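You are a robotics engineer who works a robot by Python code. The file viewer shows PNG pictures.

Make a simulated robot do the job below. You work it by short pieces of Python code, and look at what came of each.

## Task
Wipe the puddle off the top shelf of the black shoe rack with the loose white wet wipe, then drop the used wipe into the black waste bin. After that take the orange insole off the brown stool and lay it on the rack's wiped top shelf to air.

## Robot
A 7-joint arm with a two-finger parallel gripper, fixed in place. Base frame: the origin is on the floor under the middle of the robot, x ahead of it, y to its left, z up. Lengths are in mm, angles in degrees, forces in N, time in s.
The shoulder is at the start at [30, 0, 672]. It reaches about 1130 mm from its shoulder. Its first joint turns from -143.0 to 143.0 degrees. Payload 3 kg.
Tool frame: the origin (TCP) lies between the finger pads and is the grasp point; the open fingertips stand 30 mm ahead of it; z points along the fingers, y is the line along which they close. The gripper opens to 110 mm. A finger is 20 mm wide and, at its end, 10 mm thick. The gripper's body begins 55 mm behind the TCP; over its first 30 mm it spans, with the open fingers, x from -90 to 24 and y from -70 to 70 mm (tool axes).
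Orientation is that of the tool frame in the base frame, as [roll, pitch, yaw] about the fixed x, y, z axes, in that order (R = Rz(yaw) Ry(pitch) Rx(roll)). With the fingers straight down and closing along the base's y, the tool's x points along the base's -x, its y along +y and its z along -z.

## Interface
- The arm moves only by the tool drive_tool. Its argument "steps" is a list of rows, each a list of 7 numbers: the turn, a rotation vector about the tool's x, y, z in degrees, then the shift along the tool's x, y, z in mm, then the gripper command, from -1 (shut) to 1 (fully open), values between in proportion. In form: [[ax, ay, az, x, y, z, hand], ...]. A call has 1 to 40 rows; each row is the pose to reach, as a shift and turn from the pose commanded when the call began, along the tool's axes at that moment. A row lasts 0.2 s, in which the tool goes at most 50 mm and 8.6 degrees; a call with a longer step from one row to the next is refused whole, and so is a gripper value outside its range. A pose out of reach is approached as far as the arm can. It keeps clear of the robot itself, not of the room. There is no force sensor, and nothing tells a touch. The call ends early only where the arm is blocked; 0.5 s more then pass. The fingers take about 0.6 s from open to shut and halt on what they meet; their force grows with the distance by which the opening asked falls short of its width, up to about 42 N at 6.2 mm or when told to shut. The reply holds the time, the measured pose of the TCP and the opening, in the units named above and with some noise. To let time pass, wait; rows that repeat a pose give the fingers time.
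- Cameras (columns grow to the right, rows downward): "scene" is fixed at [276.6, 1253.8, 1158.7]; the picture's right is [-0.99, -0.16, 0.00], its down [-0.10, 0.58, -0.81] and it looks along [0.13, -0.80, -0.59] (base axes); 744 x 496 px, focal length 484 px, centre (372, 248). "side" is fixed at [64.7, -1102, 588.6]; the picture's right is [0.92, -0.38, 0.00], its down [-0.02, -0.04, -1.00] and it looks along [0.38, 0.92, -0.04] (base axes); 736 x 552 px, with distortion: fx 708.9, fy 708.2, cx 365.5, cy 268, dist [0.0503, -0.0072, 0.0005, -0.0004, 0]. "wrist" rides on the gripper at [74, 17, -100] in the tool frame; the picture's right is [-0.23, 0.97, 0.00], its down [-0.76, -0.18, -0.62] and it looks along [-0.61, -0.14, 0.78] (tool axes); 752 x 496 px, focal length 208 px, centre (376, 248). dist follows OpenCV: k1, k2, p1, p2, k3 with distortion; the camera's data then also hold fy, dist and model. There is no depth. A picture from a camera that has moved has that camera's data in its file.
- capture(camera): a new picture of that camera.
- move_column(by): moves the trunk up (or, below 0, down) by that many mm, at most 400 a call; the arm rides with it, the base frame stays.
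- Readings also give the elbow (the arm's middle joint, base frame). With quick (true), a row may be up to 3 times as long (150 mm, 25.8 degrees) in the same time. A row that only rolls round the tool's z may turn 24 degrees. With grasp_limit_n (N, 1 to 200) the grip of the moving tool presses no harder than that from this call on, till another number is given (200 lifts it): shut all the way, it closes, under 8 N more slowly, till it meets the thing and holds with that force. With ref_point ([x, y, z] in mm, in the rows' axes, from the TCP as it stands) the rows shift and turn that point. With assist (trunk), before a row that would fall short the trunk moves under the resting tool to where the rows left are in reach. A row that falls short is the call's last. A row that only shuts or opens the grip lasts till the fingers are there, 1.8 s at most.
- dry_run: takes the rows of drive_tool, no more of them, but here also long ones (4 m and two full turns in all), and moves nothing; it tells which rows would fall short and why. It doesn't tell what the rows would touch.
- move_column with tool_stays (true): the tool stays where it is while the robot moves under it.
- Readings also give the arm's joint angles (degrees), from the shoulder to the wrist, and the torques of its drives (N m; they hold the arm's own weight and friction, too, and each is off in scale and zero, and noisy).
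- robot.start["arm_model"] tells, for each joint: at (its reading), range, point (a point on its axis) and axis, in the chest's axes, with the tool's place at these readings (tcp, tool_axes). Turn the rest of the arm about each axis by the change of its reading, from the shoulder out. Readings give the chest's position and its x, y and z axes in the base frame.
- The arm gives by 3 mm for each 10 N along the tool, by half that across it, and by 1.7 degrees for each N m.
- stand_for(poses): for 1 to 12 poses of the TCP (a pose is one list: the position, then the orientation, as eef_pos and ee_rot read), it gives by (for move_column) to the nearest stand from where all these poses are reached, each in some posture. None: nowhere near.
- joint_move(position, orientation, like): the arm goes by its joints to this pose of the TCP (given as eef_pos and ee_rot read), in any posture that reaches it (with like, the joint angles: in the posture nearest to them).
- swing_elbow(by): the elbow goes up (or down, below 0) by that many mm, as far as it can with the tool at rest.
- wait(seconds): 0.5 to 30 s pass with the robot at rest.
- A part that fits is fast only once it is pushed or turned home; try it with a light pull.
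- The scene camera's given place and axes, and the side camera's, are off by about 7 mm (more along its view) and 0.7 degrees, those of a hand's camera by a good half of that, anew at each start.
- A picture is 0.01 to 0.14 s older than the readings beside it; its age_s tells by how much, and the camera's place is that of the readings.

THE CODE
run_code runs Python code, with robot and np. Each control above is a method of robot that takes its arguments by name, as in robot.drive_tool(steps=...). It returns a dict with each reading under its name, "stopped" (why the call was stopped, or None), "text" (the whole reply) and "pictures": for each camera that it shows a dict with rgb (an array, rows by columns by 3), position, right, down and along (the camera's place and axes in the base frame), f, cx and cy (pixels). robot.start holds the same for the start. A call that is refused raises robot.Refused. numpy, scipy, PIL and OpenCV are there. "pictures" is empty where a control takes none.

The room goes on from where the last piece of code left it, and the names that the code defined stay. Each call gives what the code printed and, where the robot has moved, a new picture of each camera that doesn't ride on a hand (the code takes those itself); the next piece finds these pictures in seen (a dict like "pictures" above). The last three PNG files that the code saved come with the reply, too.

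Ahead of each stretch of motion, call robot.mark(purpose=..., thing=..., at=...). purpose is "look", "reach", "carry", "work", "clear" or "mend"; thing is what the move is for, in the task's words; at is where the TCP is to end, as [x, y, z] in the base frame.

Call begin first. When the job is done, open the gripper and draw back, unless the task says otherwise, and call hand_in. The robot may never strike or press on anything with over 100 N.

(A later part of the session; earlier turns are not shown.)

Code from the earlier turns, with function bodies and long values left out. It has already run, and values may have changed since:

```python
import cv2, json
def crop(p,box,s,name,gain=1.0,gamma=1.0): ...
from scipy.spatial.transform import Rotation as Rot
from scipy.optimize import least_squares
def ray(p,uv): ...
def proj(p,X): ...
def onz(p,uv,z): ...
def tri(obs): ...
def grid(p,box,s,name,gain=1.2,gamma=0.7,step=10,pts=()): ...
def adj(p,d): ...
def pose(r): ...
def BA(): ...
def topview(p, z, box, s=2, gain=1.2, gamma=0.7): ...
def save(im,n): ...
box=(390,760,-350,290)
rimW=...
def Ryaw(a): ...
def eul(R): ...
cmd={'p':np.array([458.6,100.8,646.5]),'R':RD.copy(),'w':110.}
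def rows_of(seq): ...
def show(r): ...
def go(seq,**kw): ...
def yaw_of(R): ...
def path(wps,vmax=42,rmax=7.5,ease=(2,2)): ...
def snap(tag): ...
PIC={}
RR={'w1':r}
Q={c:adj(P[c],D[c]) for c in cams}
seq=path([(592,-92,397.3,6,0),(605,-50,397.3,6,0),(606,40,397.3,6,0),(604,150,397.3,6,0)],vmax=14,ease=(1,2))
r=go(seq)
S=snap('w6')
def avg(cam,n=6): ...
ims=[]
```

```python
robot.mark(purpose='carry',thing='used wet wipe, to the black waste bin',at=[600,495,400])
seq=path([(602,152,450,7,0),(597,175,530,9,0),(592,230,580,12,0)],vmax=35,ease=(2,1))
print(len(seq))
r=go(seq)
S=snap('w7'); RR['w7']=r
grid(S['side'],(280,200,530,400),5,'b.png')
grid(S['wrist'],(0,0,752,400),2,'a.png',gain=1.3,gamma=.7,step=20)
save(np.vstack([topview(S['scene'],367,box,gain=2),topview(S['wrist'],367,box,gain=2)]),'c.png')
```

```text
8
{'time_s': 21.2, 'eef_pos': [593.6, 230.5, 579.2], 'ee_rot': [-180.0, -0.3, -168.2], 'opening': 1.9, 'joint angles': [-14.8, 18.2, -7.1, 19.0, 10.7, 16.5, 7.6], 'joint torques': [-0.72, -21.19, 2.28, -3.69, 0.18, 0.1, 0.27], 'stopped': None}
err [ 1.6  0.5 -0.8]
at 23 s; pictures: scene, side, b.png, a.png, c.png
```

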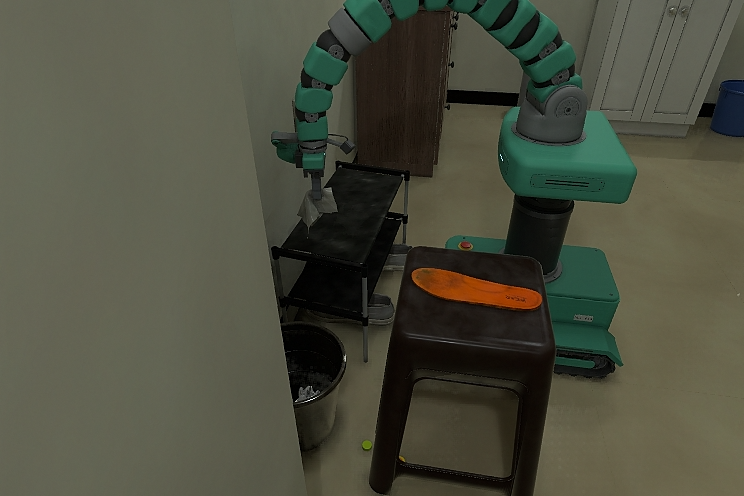

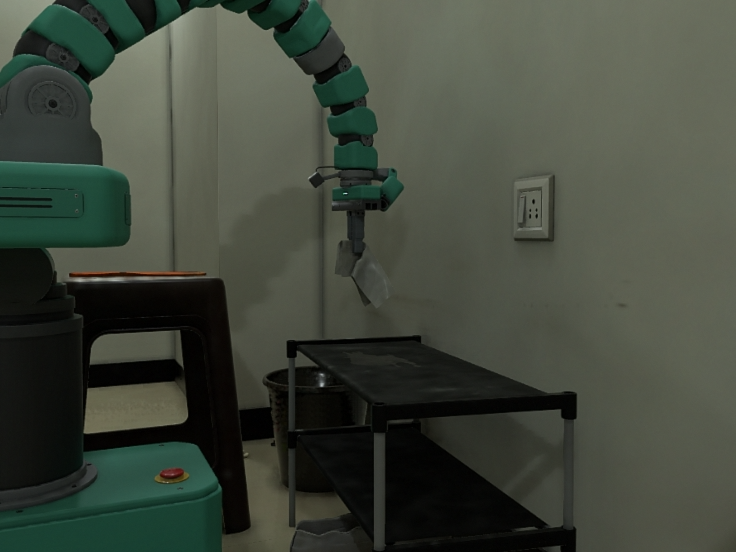

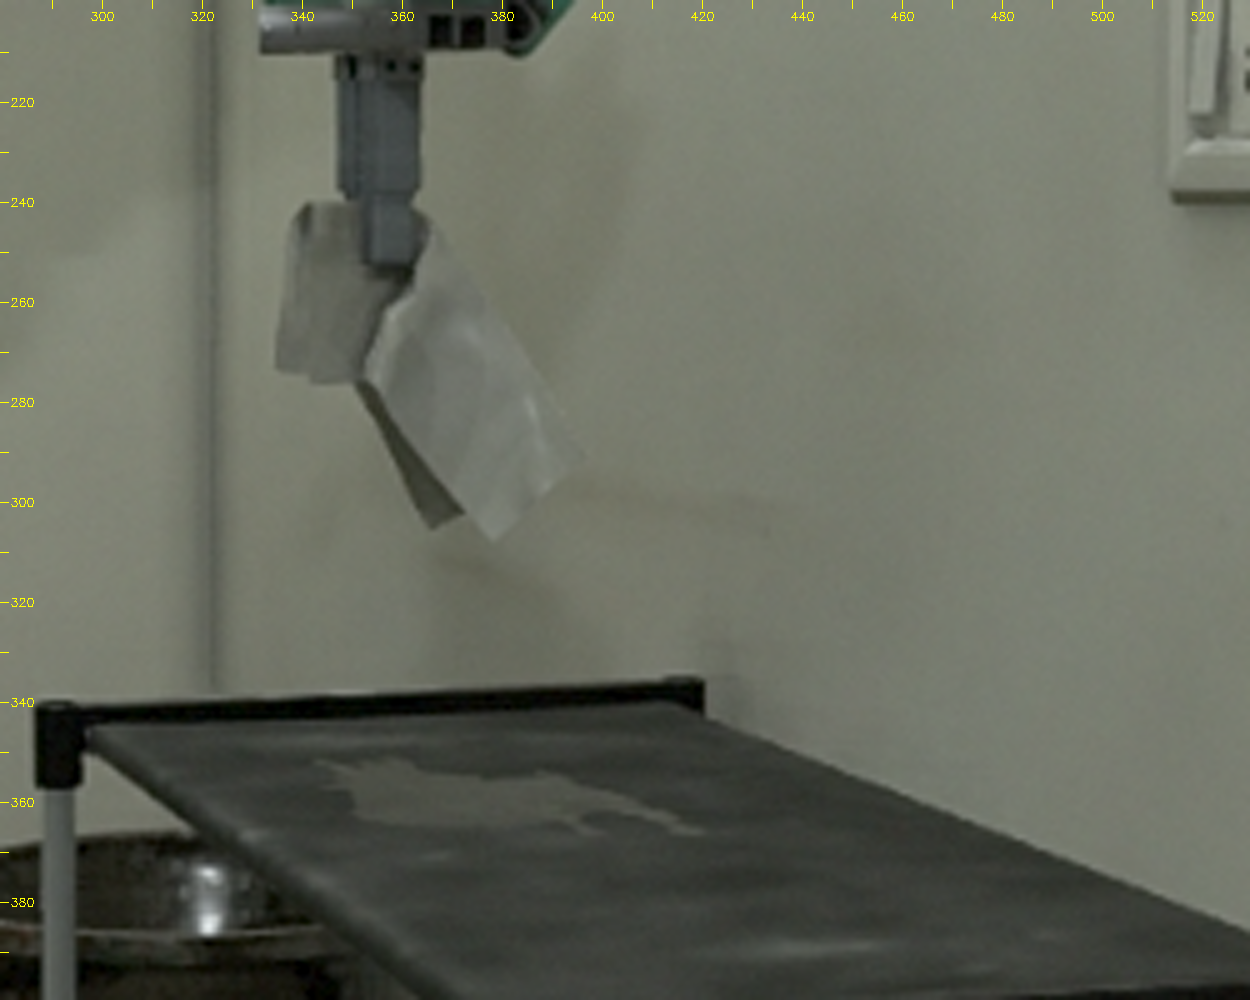

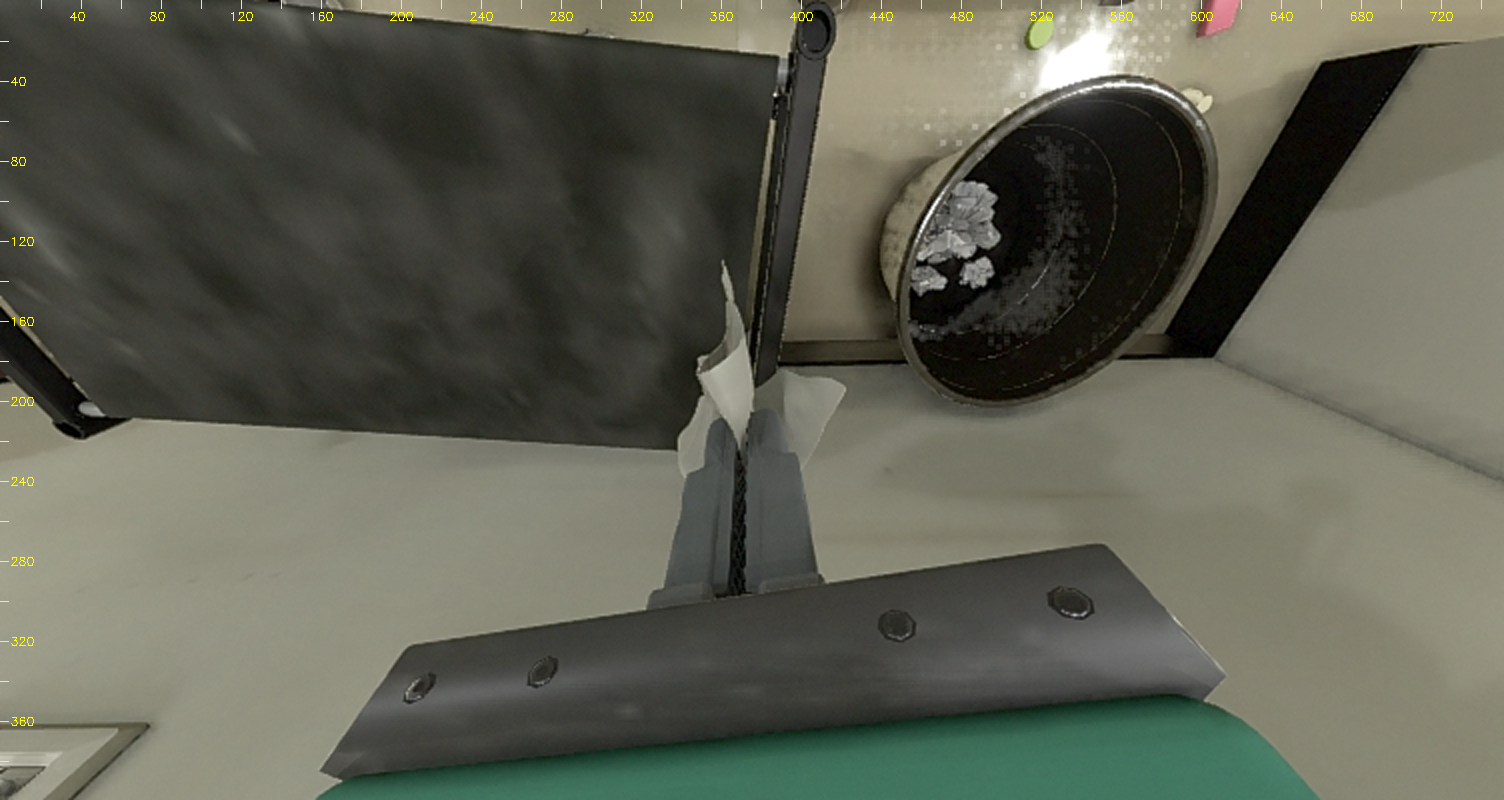

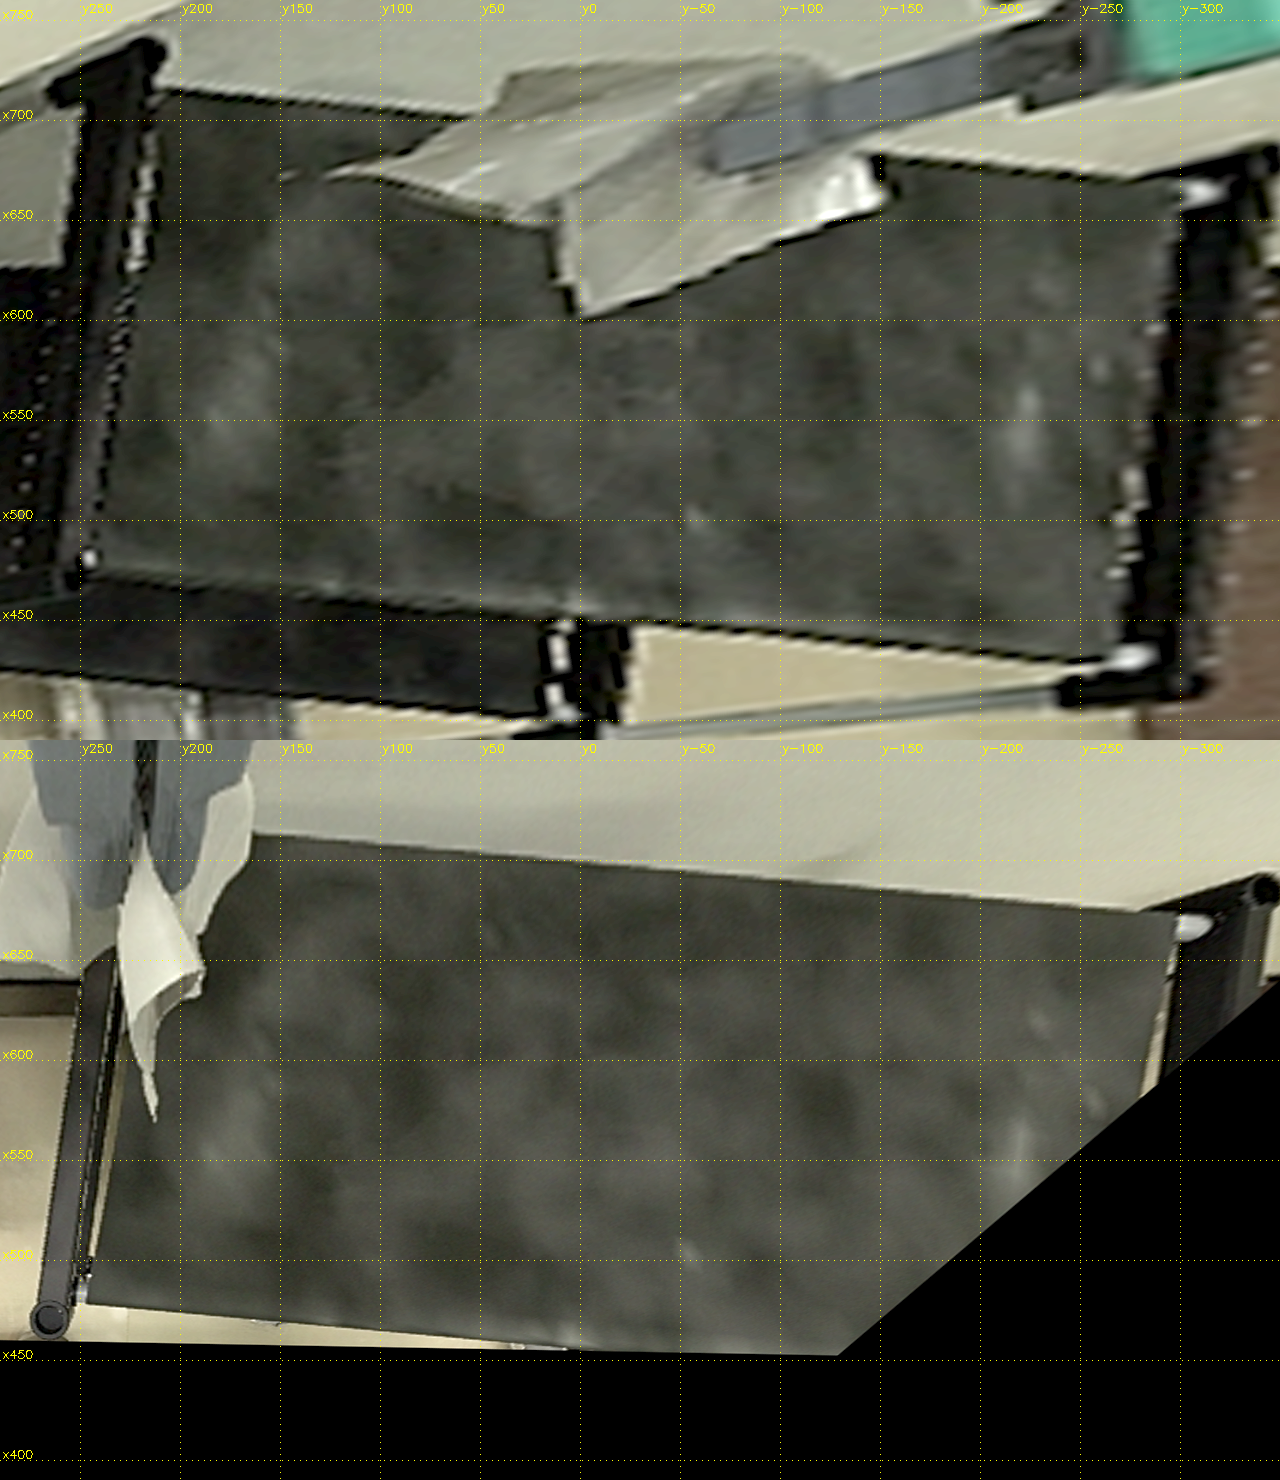

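```python
rim2=[(448,165),(453,128),(468,95),(500,60),(530,44),(560,37),(590,46),(605,70),(608,100),(597,135),(568,170),(530,195),(495,203),(465,194)]
for z in (235,245,255):
    for nm,p_,rr in (('w0',Q['wrist'],rimW),('w7',S['wrist'],rim2)):
        pts=np.array([onz(p_,uv,z)[:2] for uv in rr])
        f=least_squares(lambda c:np.hypot(*(pts-c[:2]).T)-c[2],[620,450,130]); print(z,nm,f.x,round(np.std(f.fun),1))
for end in [(582,486,345),(582,486,360),(582,486,375)]:
    seq=path([(588,350,570,18,0),(583,460,490,24,0),(*end,25,0)],vmax=38,ease=(1,3))
    print(end,len(seq),robot.dry_run(steps=rows_of(seq))['text'])
```

```text
235 w0 [611.1 507.5 136.5] 1.8
235 w7 [610.5 507.1 135.9] 1.5
245 w0 [606.6 499.8 133.8] 1.8
245 w7 [608.5 500.9 132.8] 1.5
255 w0 [602.2 492.1 131.1] 1.7
255 w7 [606.4 494.7 129.7] 1.4
(582, 486, 345) 13 every row is in reach
(582, 486, 360) 13 every row is in reach
(582, 486, 375) 12 every row is in reach
at 24 s; pictures: scene, side
```

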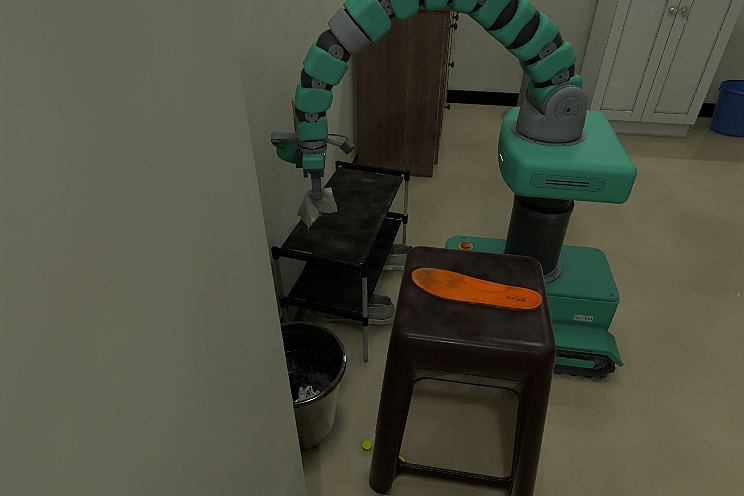

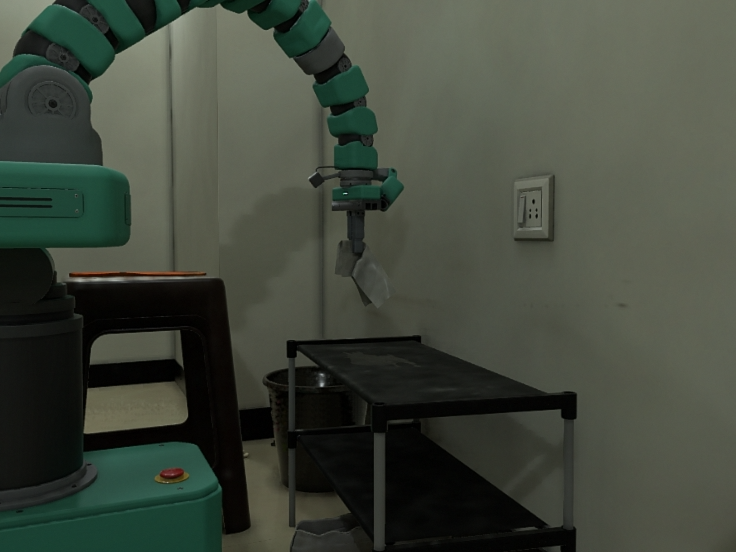

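```python
robot.mark(purpose='carry',thing='used wet wipe, to the black waste bin',at=[582,487,348])
seq=path([(588,350,570,16,0),(583,462,490,19,0),(582,487,348,20,0)],vmax=38,ease=(1,3))
r=go(seq)
S=snap('w8'); RR['w8']=r
grid(S['side'],(230,250,430,420),5,'b.png')
grid(S['wrist'],(0,0,752,400),2,'a.png',gain=1.3,gamma=.7,step=20)
grid(S['scene'],(230,220,400,460),4,'c.png')
```

```text
{'time_s': 27.5, 'eef_pos': [581.8, 487.2, 348.3], 'ee_rot': [180.0, 0.1, -160.0], 'opening': 1.9, 'joint angles': [-35.9, 36.9, -3.7, -1.5, -2.7, 25.1, 23.6], 'joint torques': [-0.36, -23.92, 0.2, -5.31, 0.09, 0.02, 0.22], 'stopped': None}
err [-0.2  0.2  0.3]
at 29 s; pictures: scene, side, b.png, a.png, c.png
```

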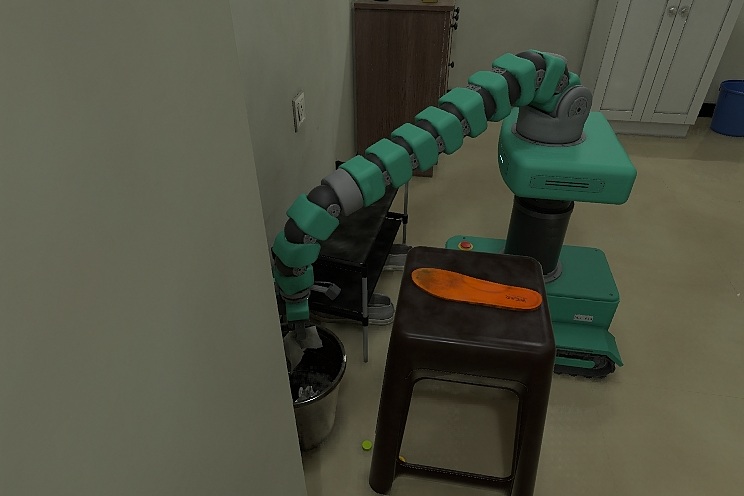

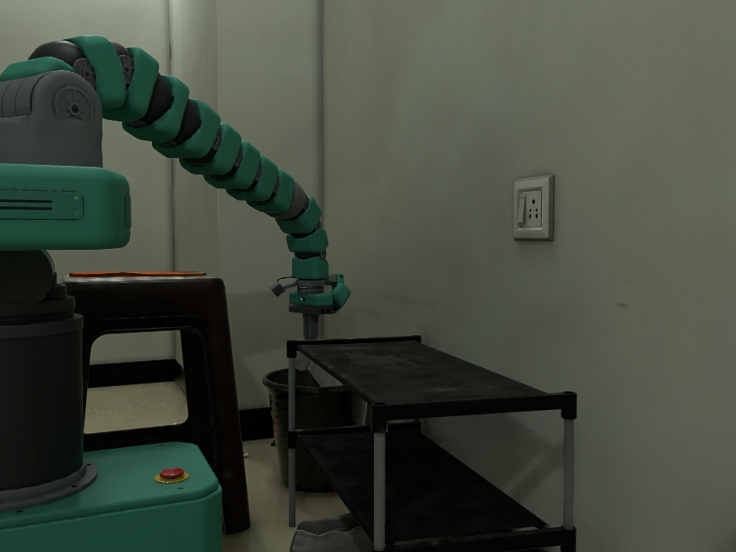

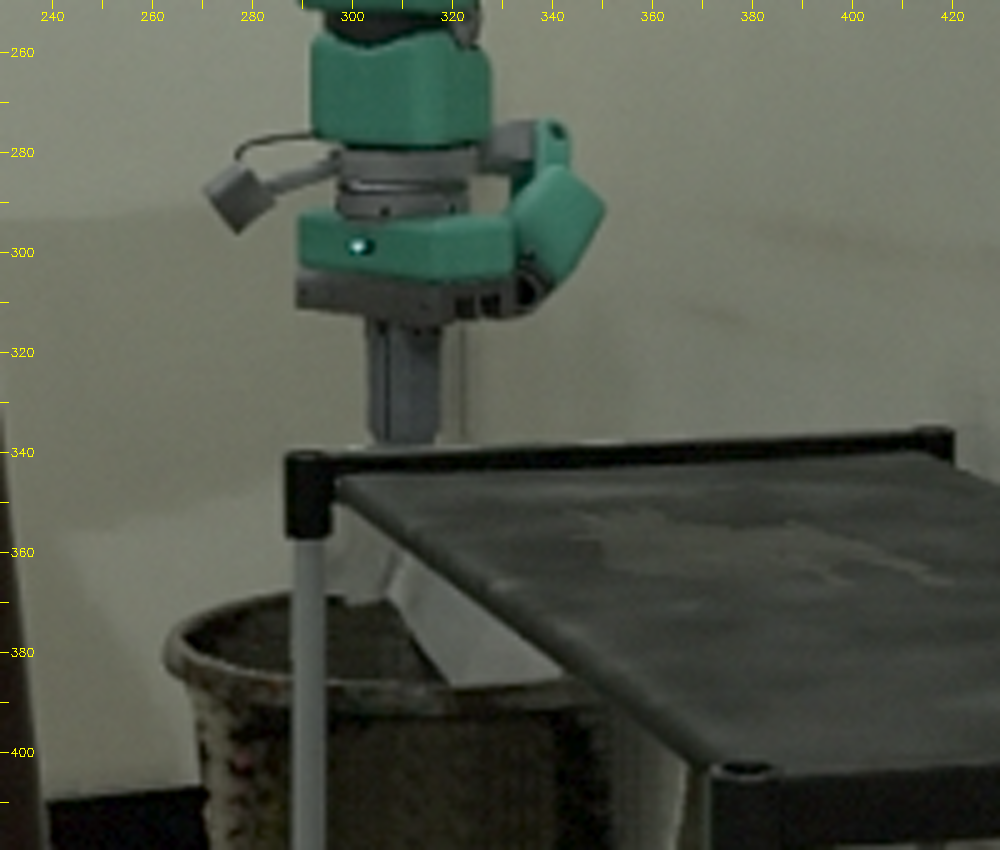

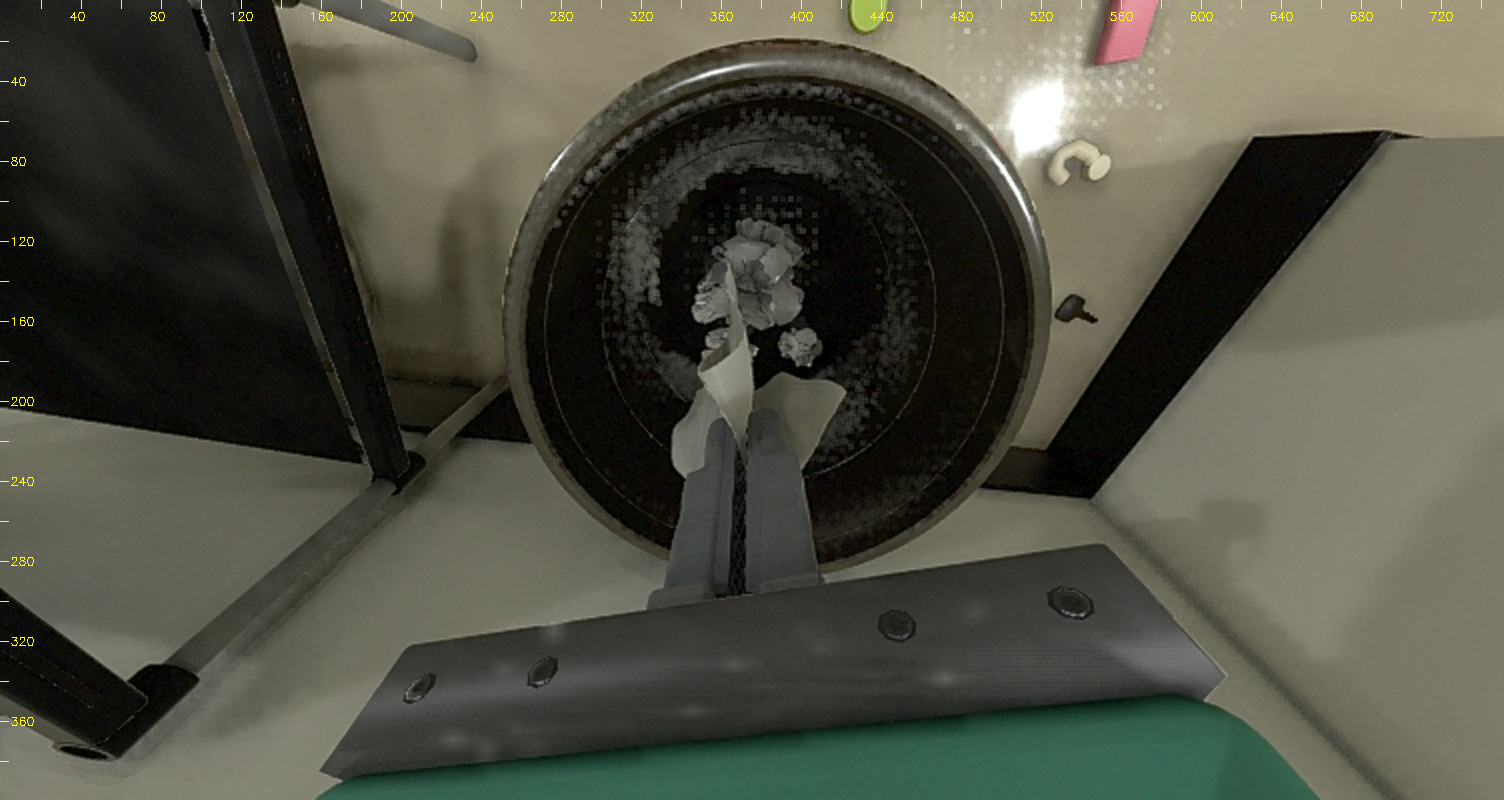

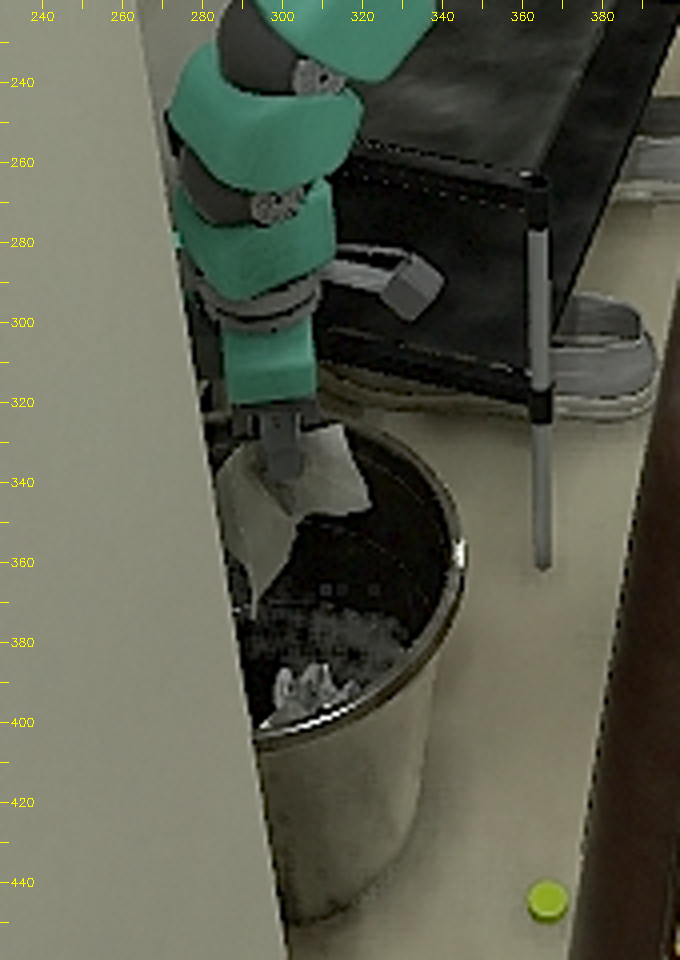

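```python
robot.mark(purpose='clear',thing='used wet wipe, into the black waste bin',at=[582,487,348])
r=go([(cmd['p'],cmd['R'],100)])
S=snap('w9'); RR['w9']=r
grid(S['wrist'],(0,0,752,400),2,'a.png',gain=1.3,gamma=.7,step=20)
grid(S['scene'],(230,220,400,460),4,'c.png')
```

```text
{'time_s': 30.1, 'eef_pos': [582.6, 486.3, 347.8], 'ee_rot': [180.0, 0.0, -160.0], 'opening': 99.7, 'joint angles': [-35.9, 37.0, -3.7, -1.6, -2.7, 25.2, 23.5], 'joint torques': [-0.26, -23.45, 0.47, -5.09, 0.08, 0.09, 0.28], 'stopped': None}
err [ 0.6 -0.7 -0.2]
at 30 s; pictures: scene, side, a.png, c.png
```

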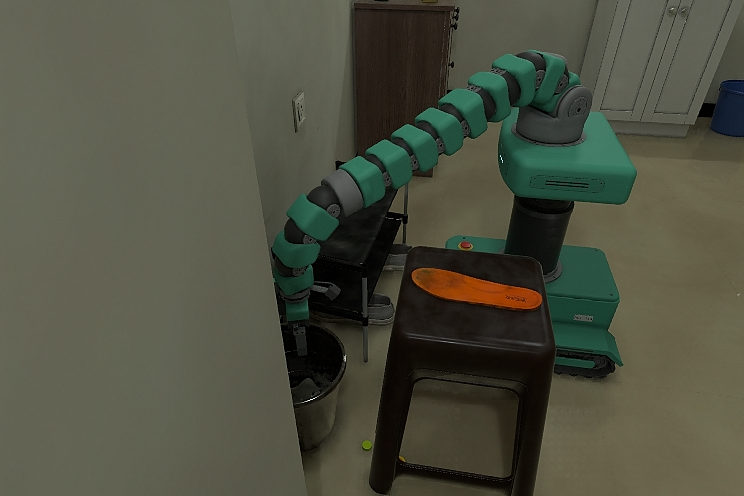

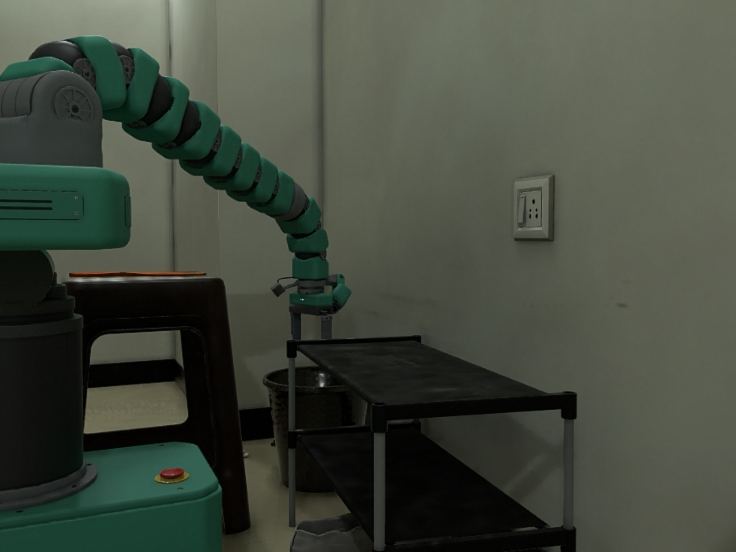

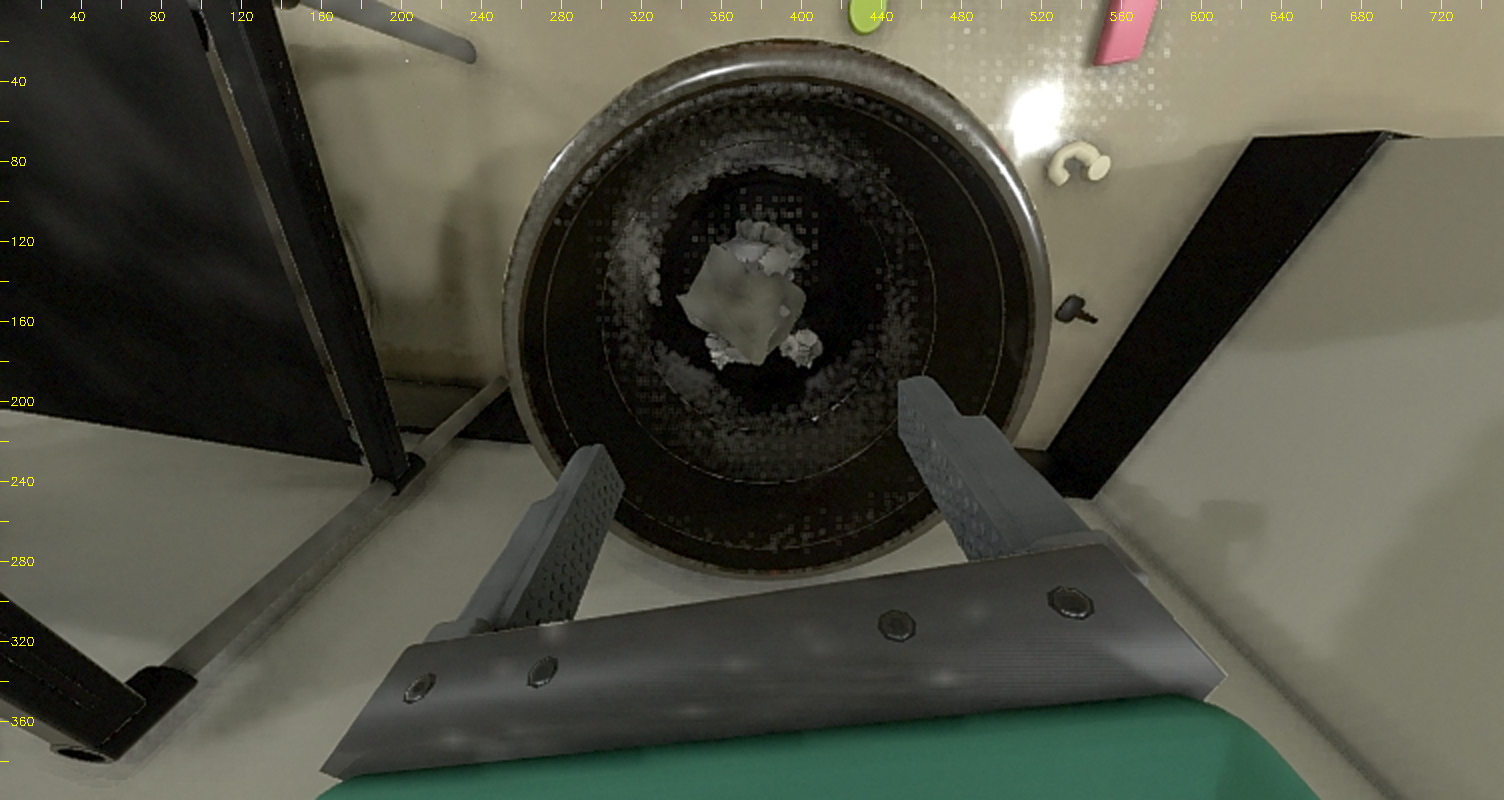

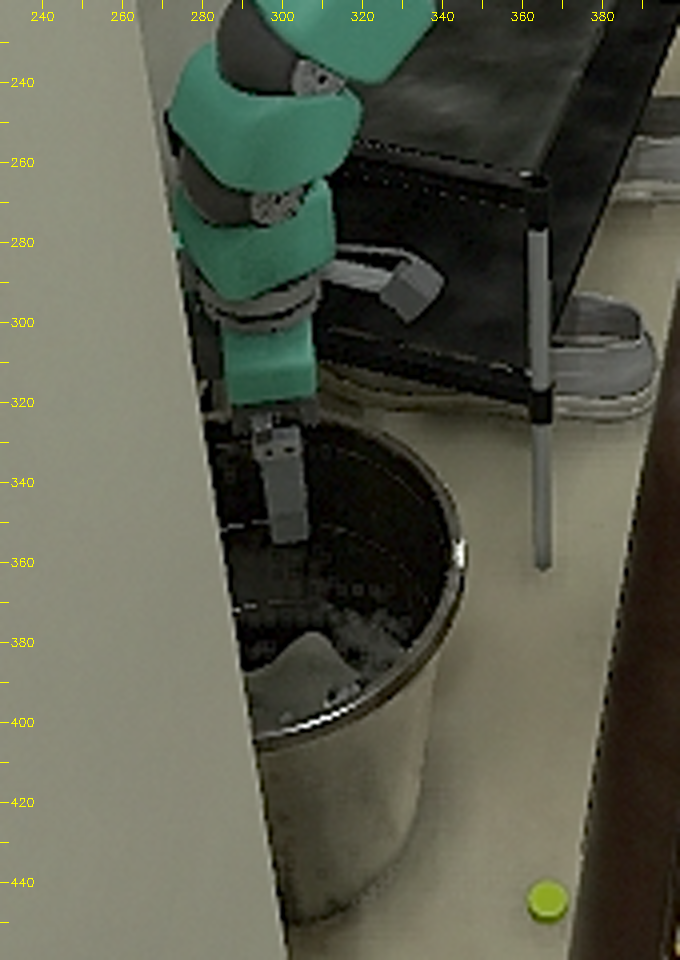

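```python
seq=path([(565,486,470,16,110),(470,480,590,7,110),(310,474,622,-3,110),(190,470,585,-7,110)],vmax=42,ease=(2,3))
print(len(seq),robot.dry_run(steps=rows_of(seq))['text'])
robot.mark(purpose='reach',thing='orange insole',at=[190,470,532])
r=go(seq)
S=snap('i1'); RR['i1']=r
grid(S['side'],(50,190,240,300),8,'b.png')
grid(S['wrist'],(0,0,752,400),2,'a.png',gain=1.2,gamma=.8,step=20)
grid(S['scene'],(395,180,565,375),6,'c.png')
```

```text
17 every row is in reach
{'time_s': 34.1, 'eef_pos': [192.4, 468.1, 586.5], 'ee_rot': [-180.0, 0.3, 173.3], 'opening': 107.4, 'joint angles': [-65.8, 13.5, -8.4, 27.1, 24.2, 10.7, 62.7], 'joint torques': [-0.74, -18.59, 2.23, -2.18, 0.17, -0.09, 0.28], 'stopped': None}
err [ 2.4 -1.9  1.5]
at 34 s; pictures: scene, side, b.png, a.png, c.png
```

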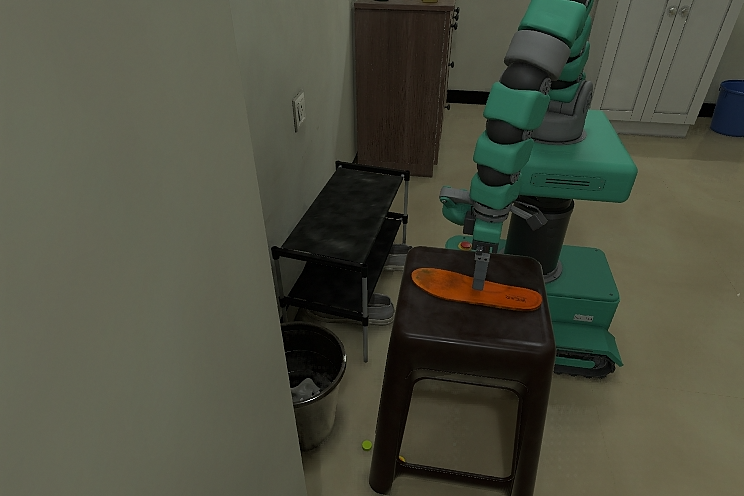

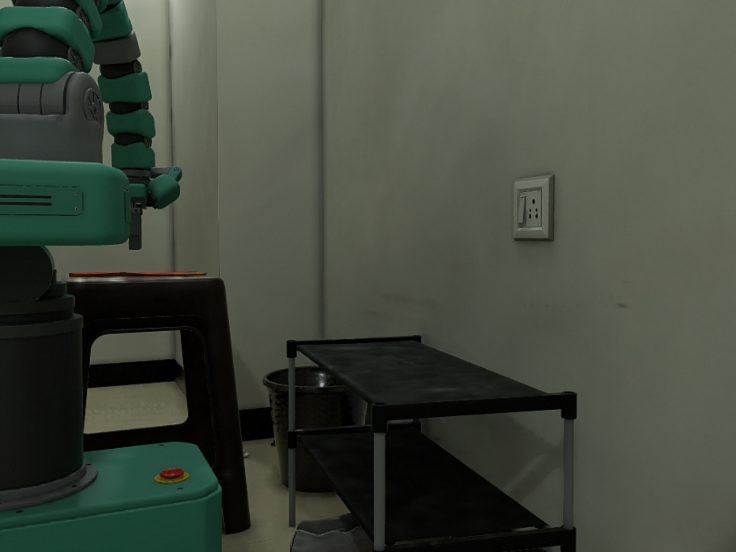

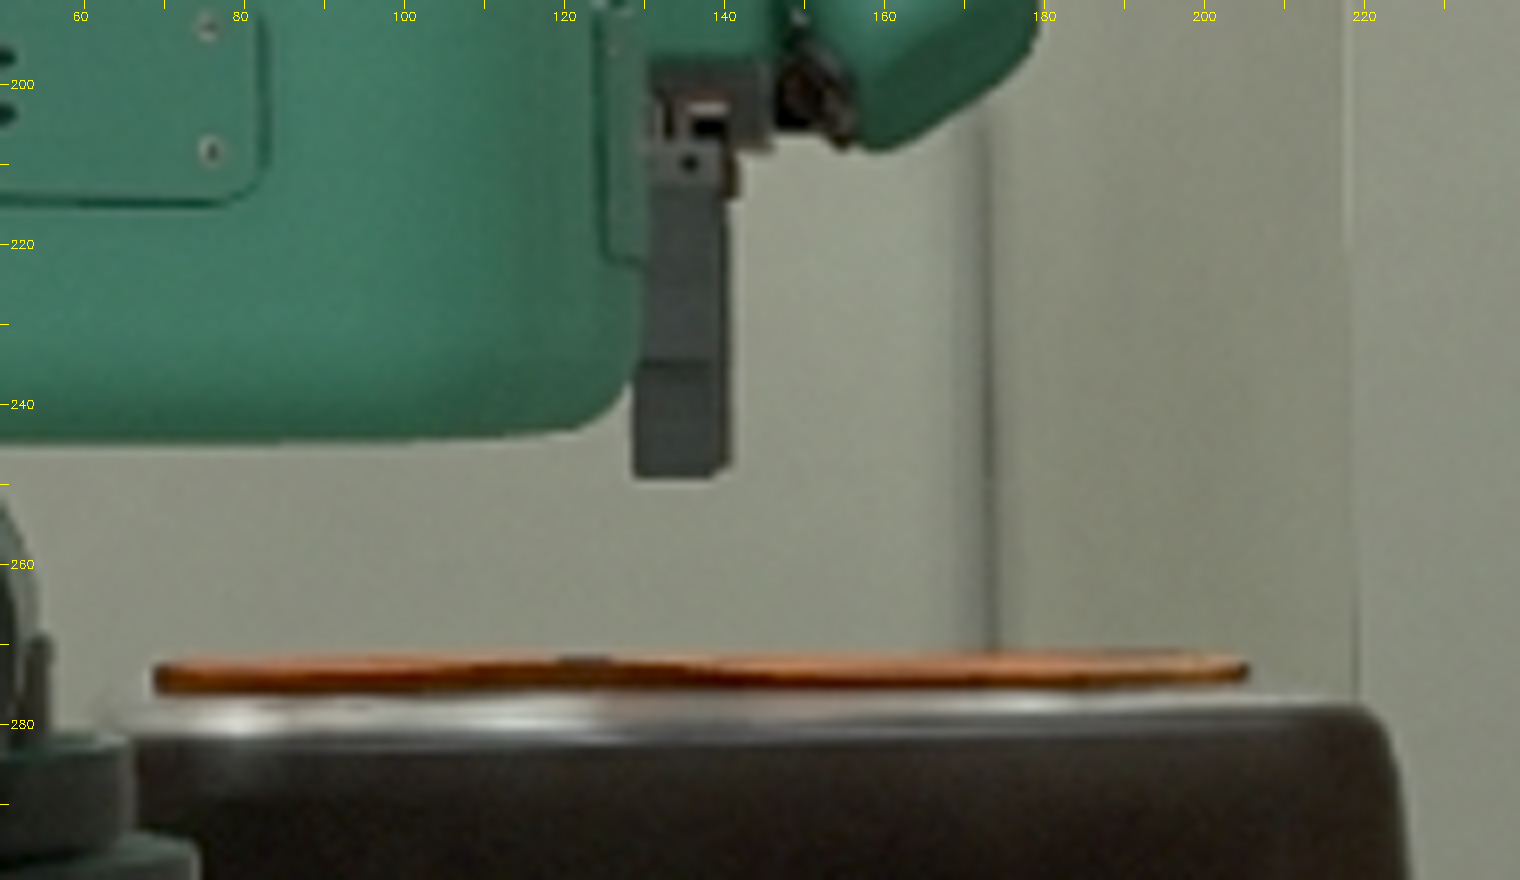

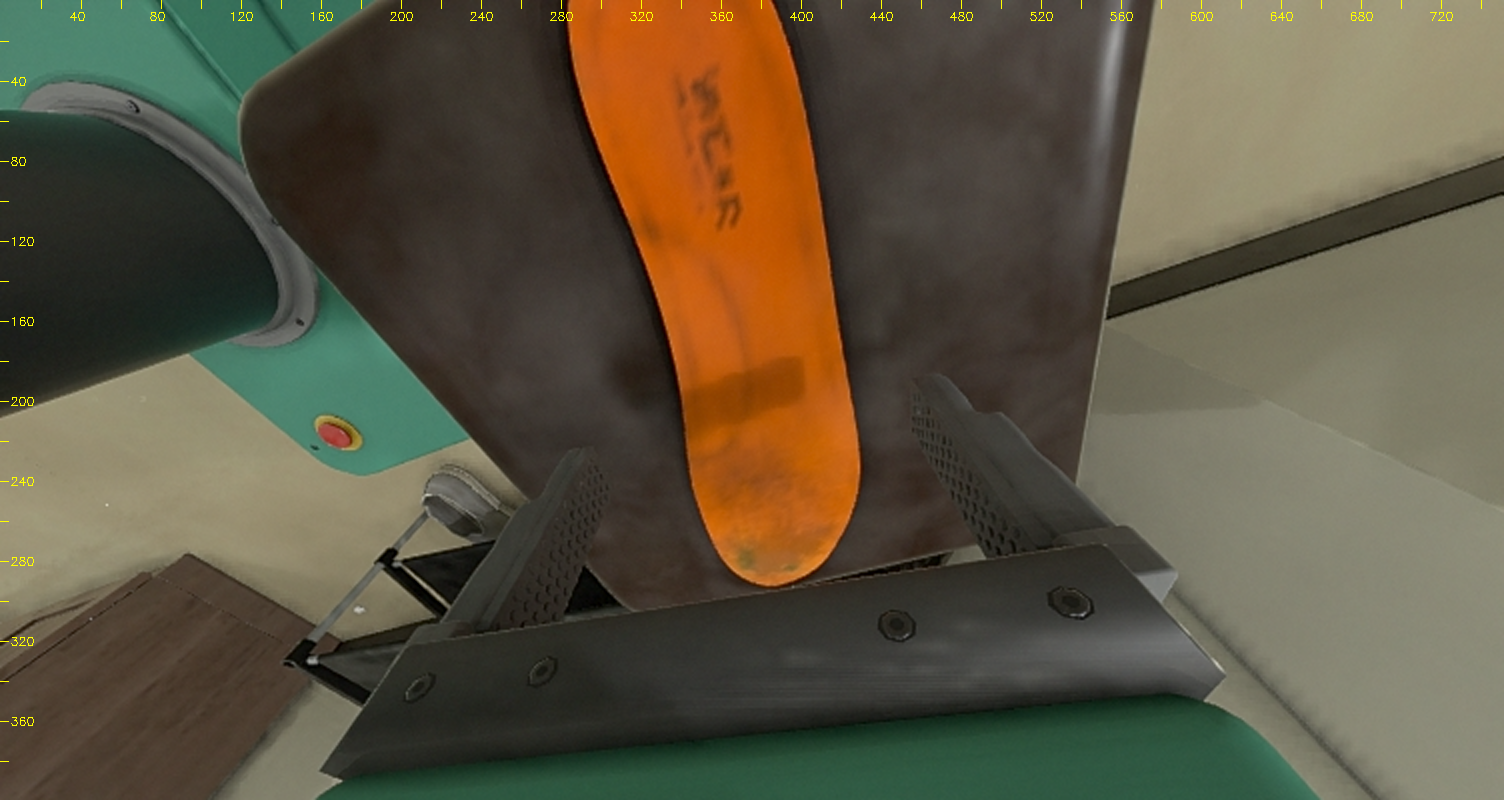

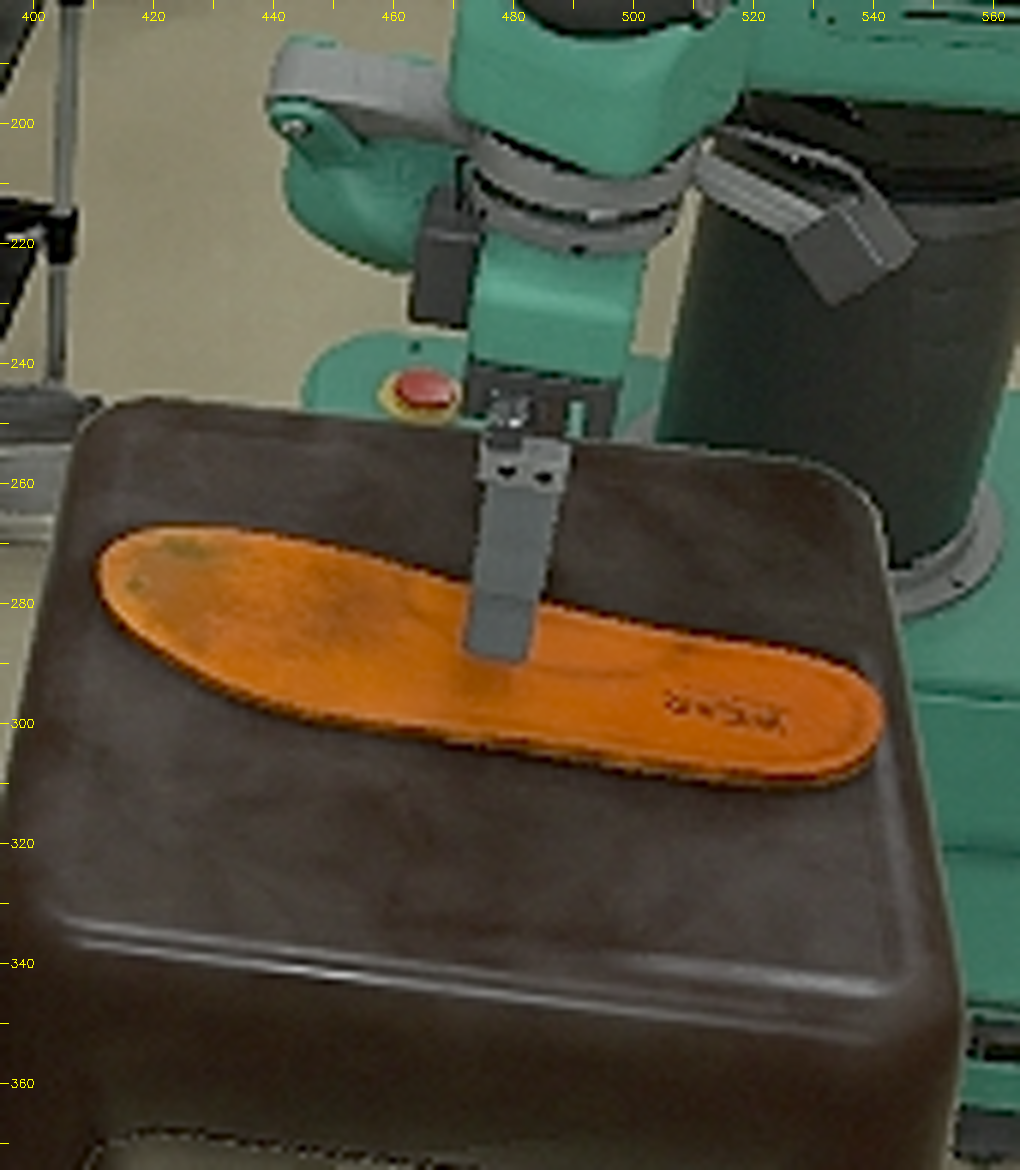

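```python
w=PIC['w1']['wrist']; p,R=pose(RR['w1'])
def camB(w): return np.array([w['right'],w['down'],w['along']],float).T
Bt=np.mean([pose(RR[t])[1].T@camB(PIC[t]['wrist']) for t in ['w2','w3','w4','w5','w6','w9']],0)
ct=np.mean([pose(RR[t])[1].T@(PIC[t]['wrist']['position']-pose(RR[t])[0]) for t in ['w2','w3','w4','w5','w6','w9']],0)
print(ct,Bt)
def tcp_from(w):
    R=Rot.from_matrix(camB(w)@np.linalg.inv(Bt)).as_matrix(); return w['position']-R@ct,R
for i in range(3):
    w=robot.capture(camera='wrist')['pictures']['wrist']; p,R=tcp_from(w); print(p,np.array(eul(R)))
p,R=tcp_from(PIC['i1']['wrist']); print(p)
print('side near tip',proj(S['side'],p+R@[0,-60,30]),'scene near tip',proj(S['scene'],p+R@[0,63,30]))
for uv,y in [((133,275.6),432),((100,276.1),446),((170,275.5),415),((190,275.2),412),((120,272.3),440),((133,272.6),432)]:
    o,d=ray(S['side'],uv); print(uv,o+d*(y-o[1])/d[1])
print('logo',tri([(S['wrist'],np.array((363,105.))),(Q['scene'],np.array((507,296.7)))]))
print('spot',tri([(S['wrist'],np.array((372,278.))),(Q['scene'],np.array((424.5,270.7)))]))
bx=(40,360,380,560)
save(np.hstack([topview(S['wrist'],506,bx,3,1.1,.9),topview(Q['scene'],506,bx,3,1.1,.9)]),'a.png')
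```

```text
[ 71.8  17.1 -98.4] [[-0.2 -0.8 -0.6]
 [ 1.  -0.2 -0.1]
 [-0.  -0.6  0.8]]
[190.6 469.2 586.7] [180.    0.2 173.2]
[190.6 469.2 586.7] [180.    0.2 173.2]
[190.6 469.2 586.7] [180.    0.2 173.2]
[190.6 469.2 586.7]
side near tip [133.5 248.8] scene near tip [478.  289.9]
(133, 275.6) [183.8 432.  501.2]
(100, 276.1) [121.7 446.  500.8]
(170, 275.5) [254.7 415.  500.8]
(190, 275.2) [294.6 412.  500.7]
(120, 272.3) [159.4 440.  508.1]
(133, 272.6) [183.9 432.  507.4]
logo (array([133.3, 482.1, 505. ]), [array([0.1, 1.4]), array([0.4, 0.2])])
spot (array([303.8, 424.9, 502.7]), [array([-0.5,  1.5]), array([0.4, 0.9])])
at 34 s; pictures: a.png
```

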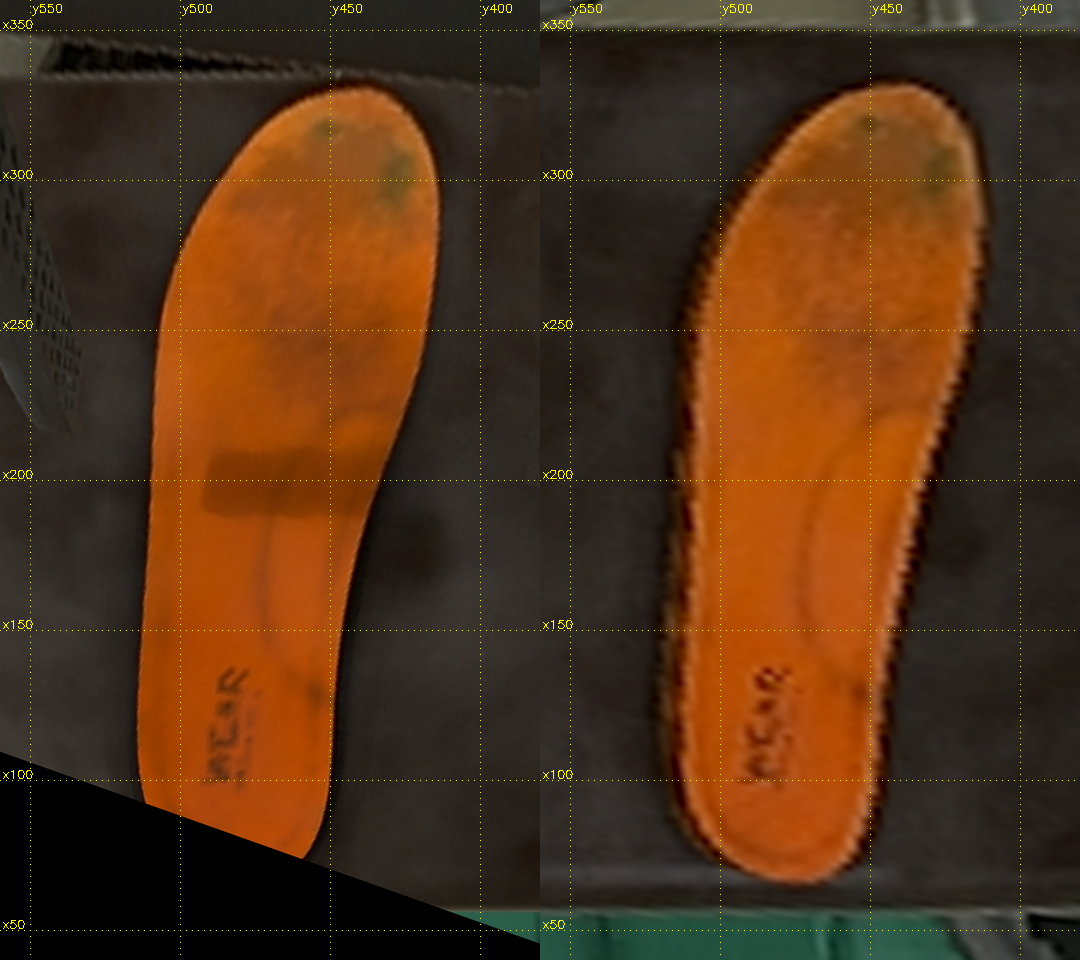

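```python
robot.mark(purpose='reach',thing='orange insole',at=[182,475,532])
seq=path([(183,475,553,-7.5,100),(182,475.3,530.5,-7.5,96)],vmax=18,ease=(1,3))
r=go(seq)
S=snap('i2'); RR['i2']=r
print(tcp_from(PIC['i2']['wrist'])[0])
grid(S['side'],(90,240,190,290),14,'b.png')
grid(S['wrist'],(200,100,560,340),4,'a.png',gain=1.2,gamma=.8,step=20)
grid(S['scene'],(430,250,540,330),10,'c.png')
```

```text
{'time_s': 35.8, 'eef_pos': [182.4, 473.6, 530.7], 'ee_rot': [-180.0, 0.0, 172.4], 'opening': 96.6, 'joint angles': [-67.0, 15.9, -8.1, 26.9, 25.5, 8.6, 63.4], 'joint torques': [-0.53, -18.15, 2.3, -2.04, 0.11, 0.11, 0.19], 'stopped': None}
err [ 0.4 -1.7  0.2]
[181.5 475.6 532. ]
at 36 s; pictures: scene, side, b.png, a.png, c.png
```

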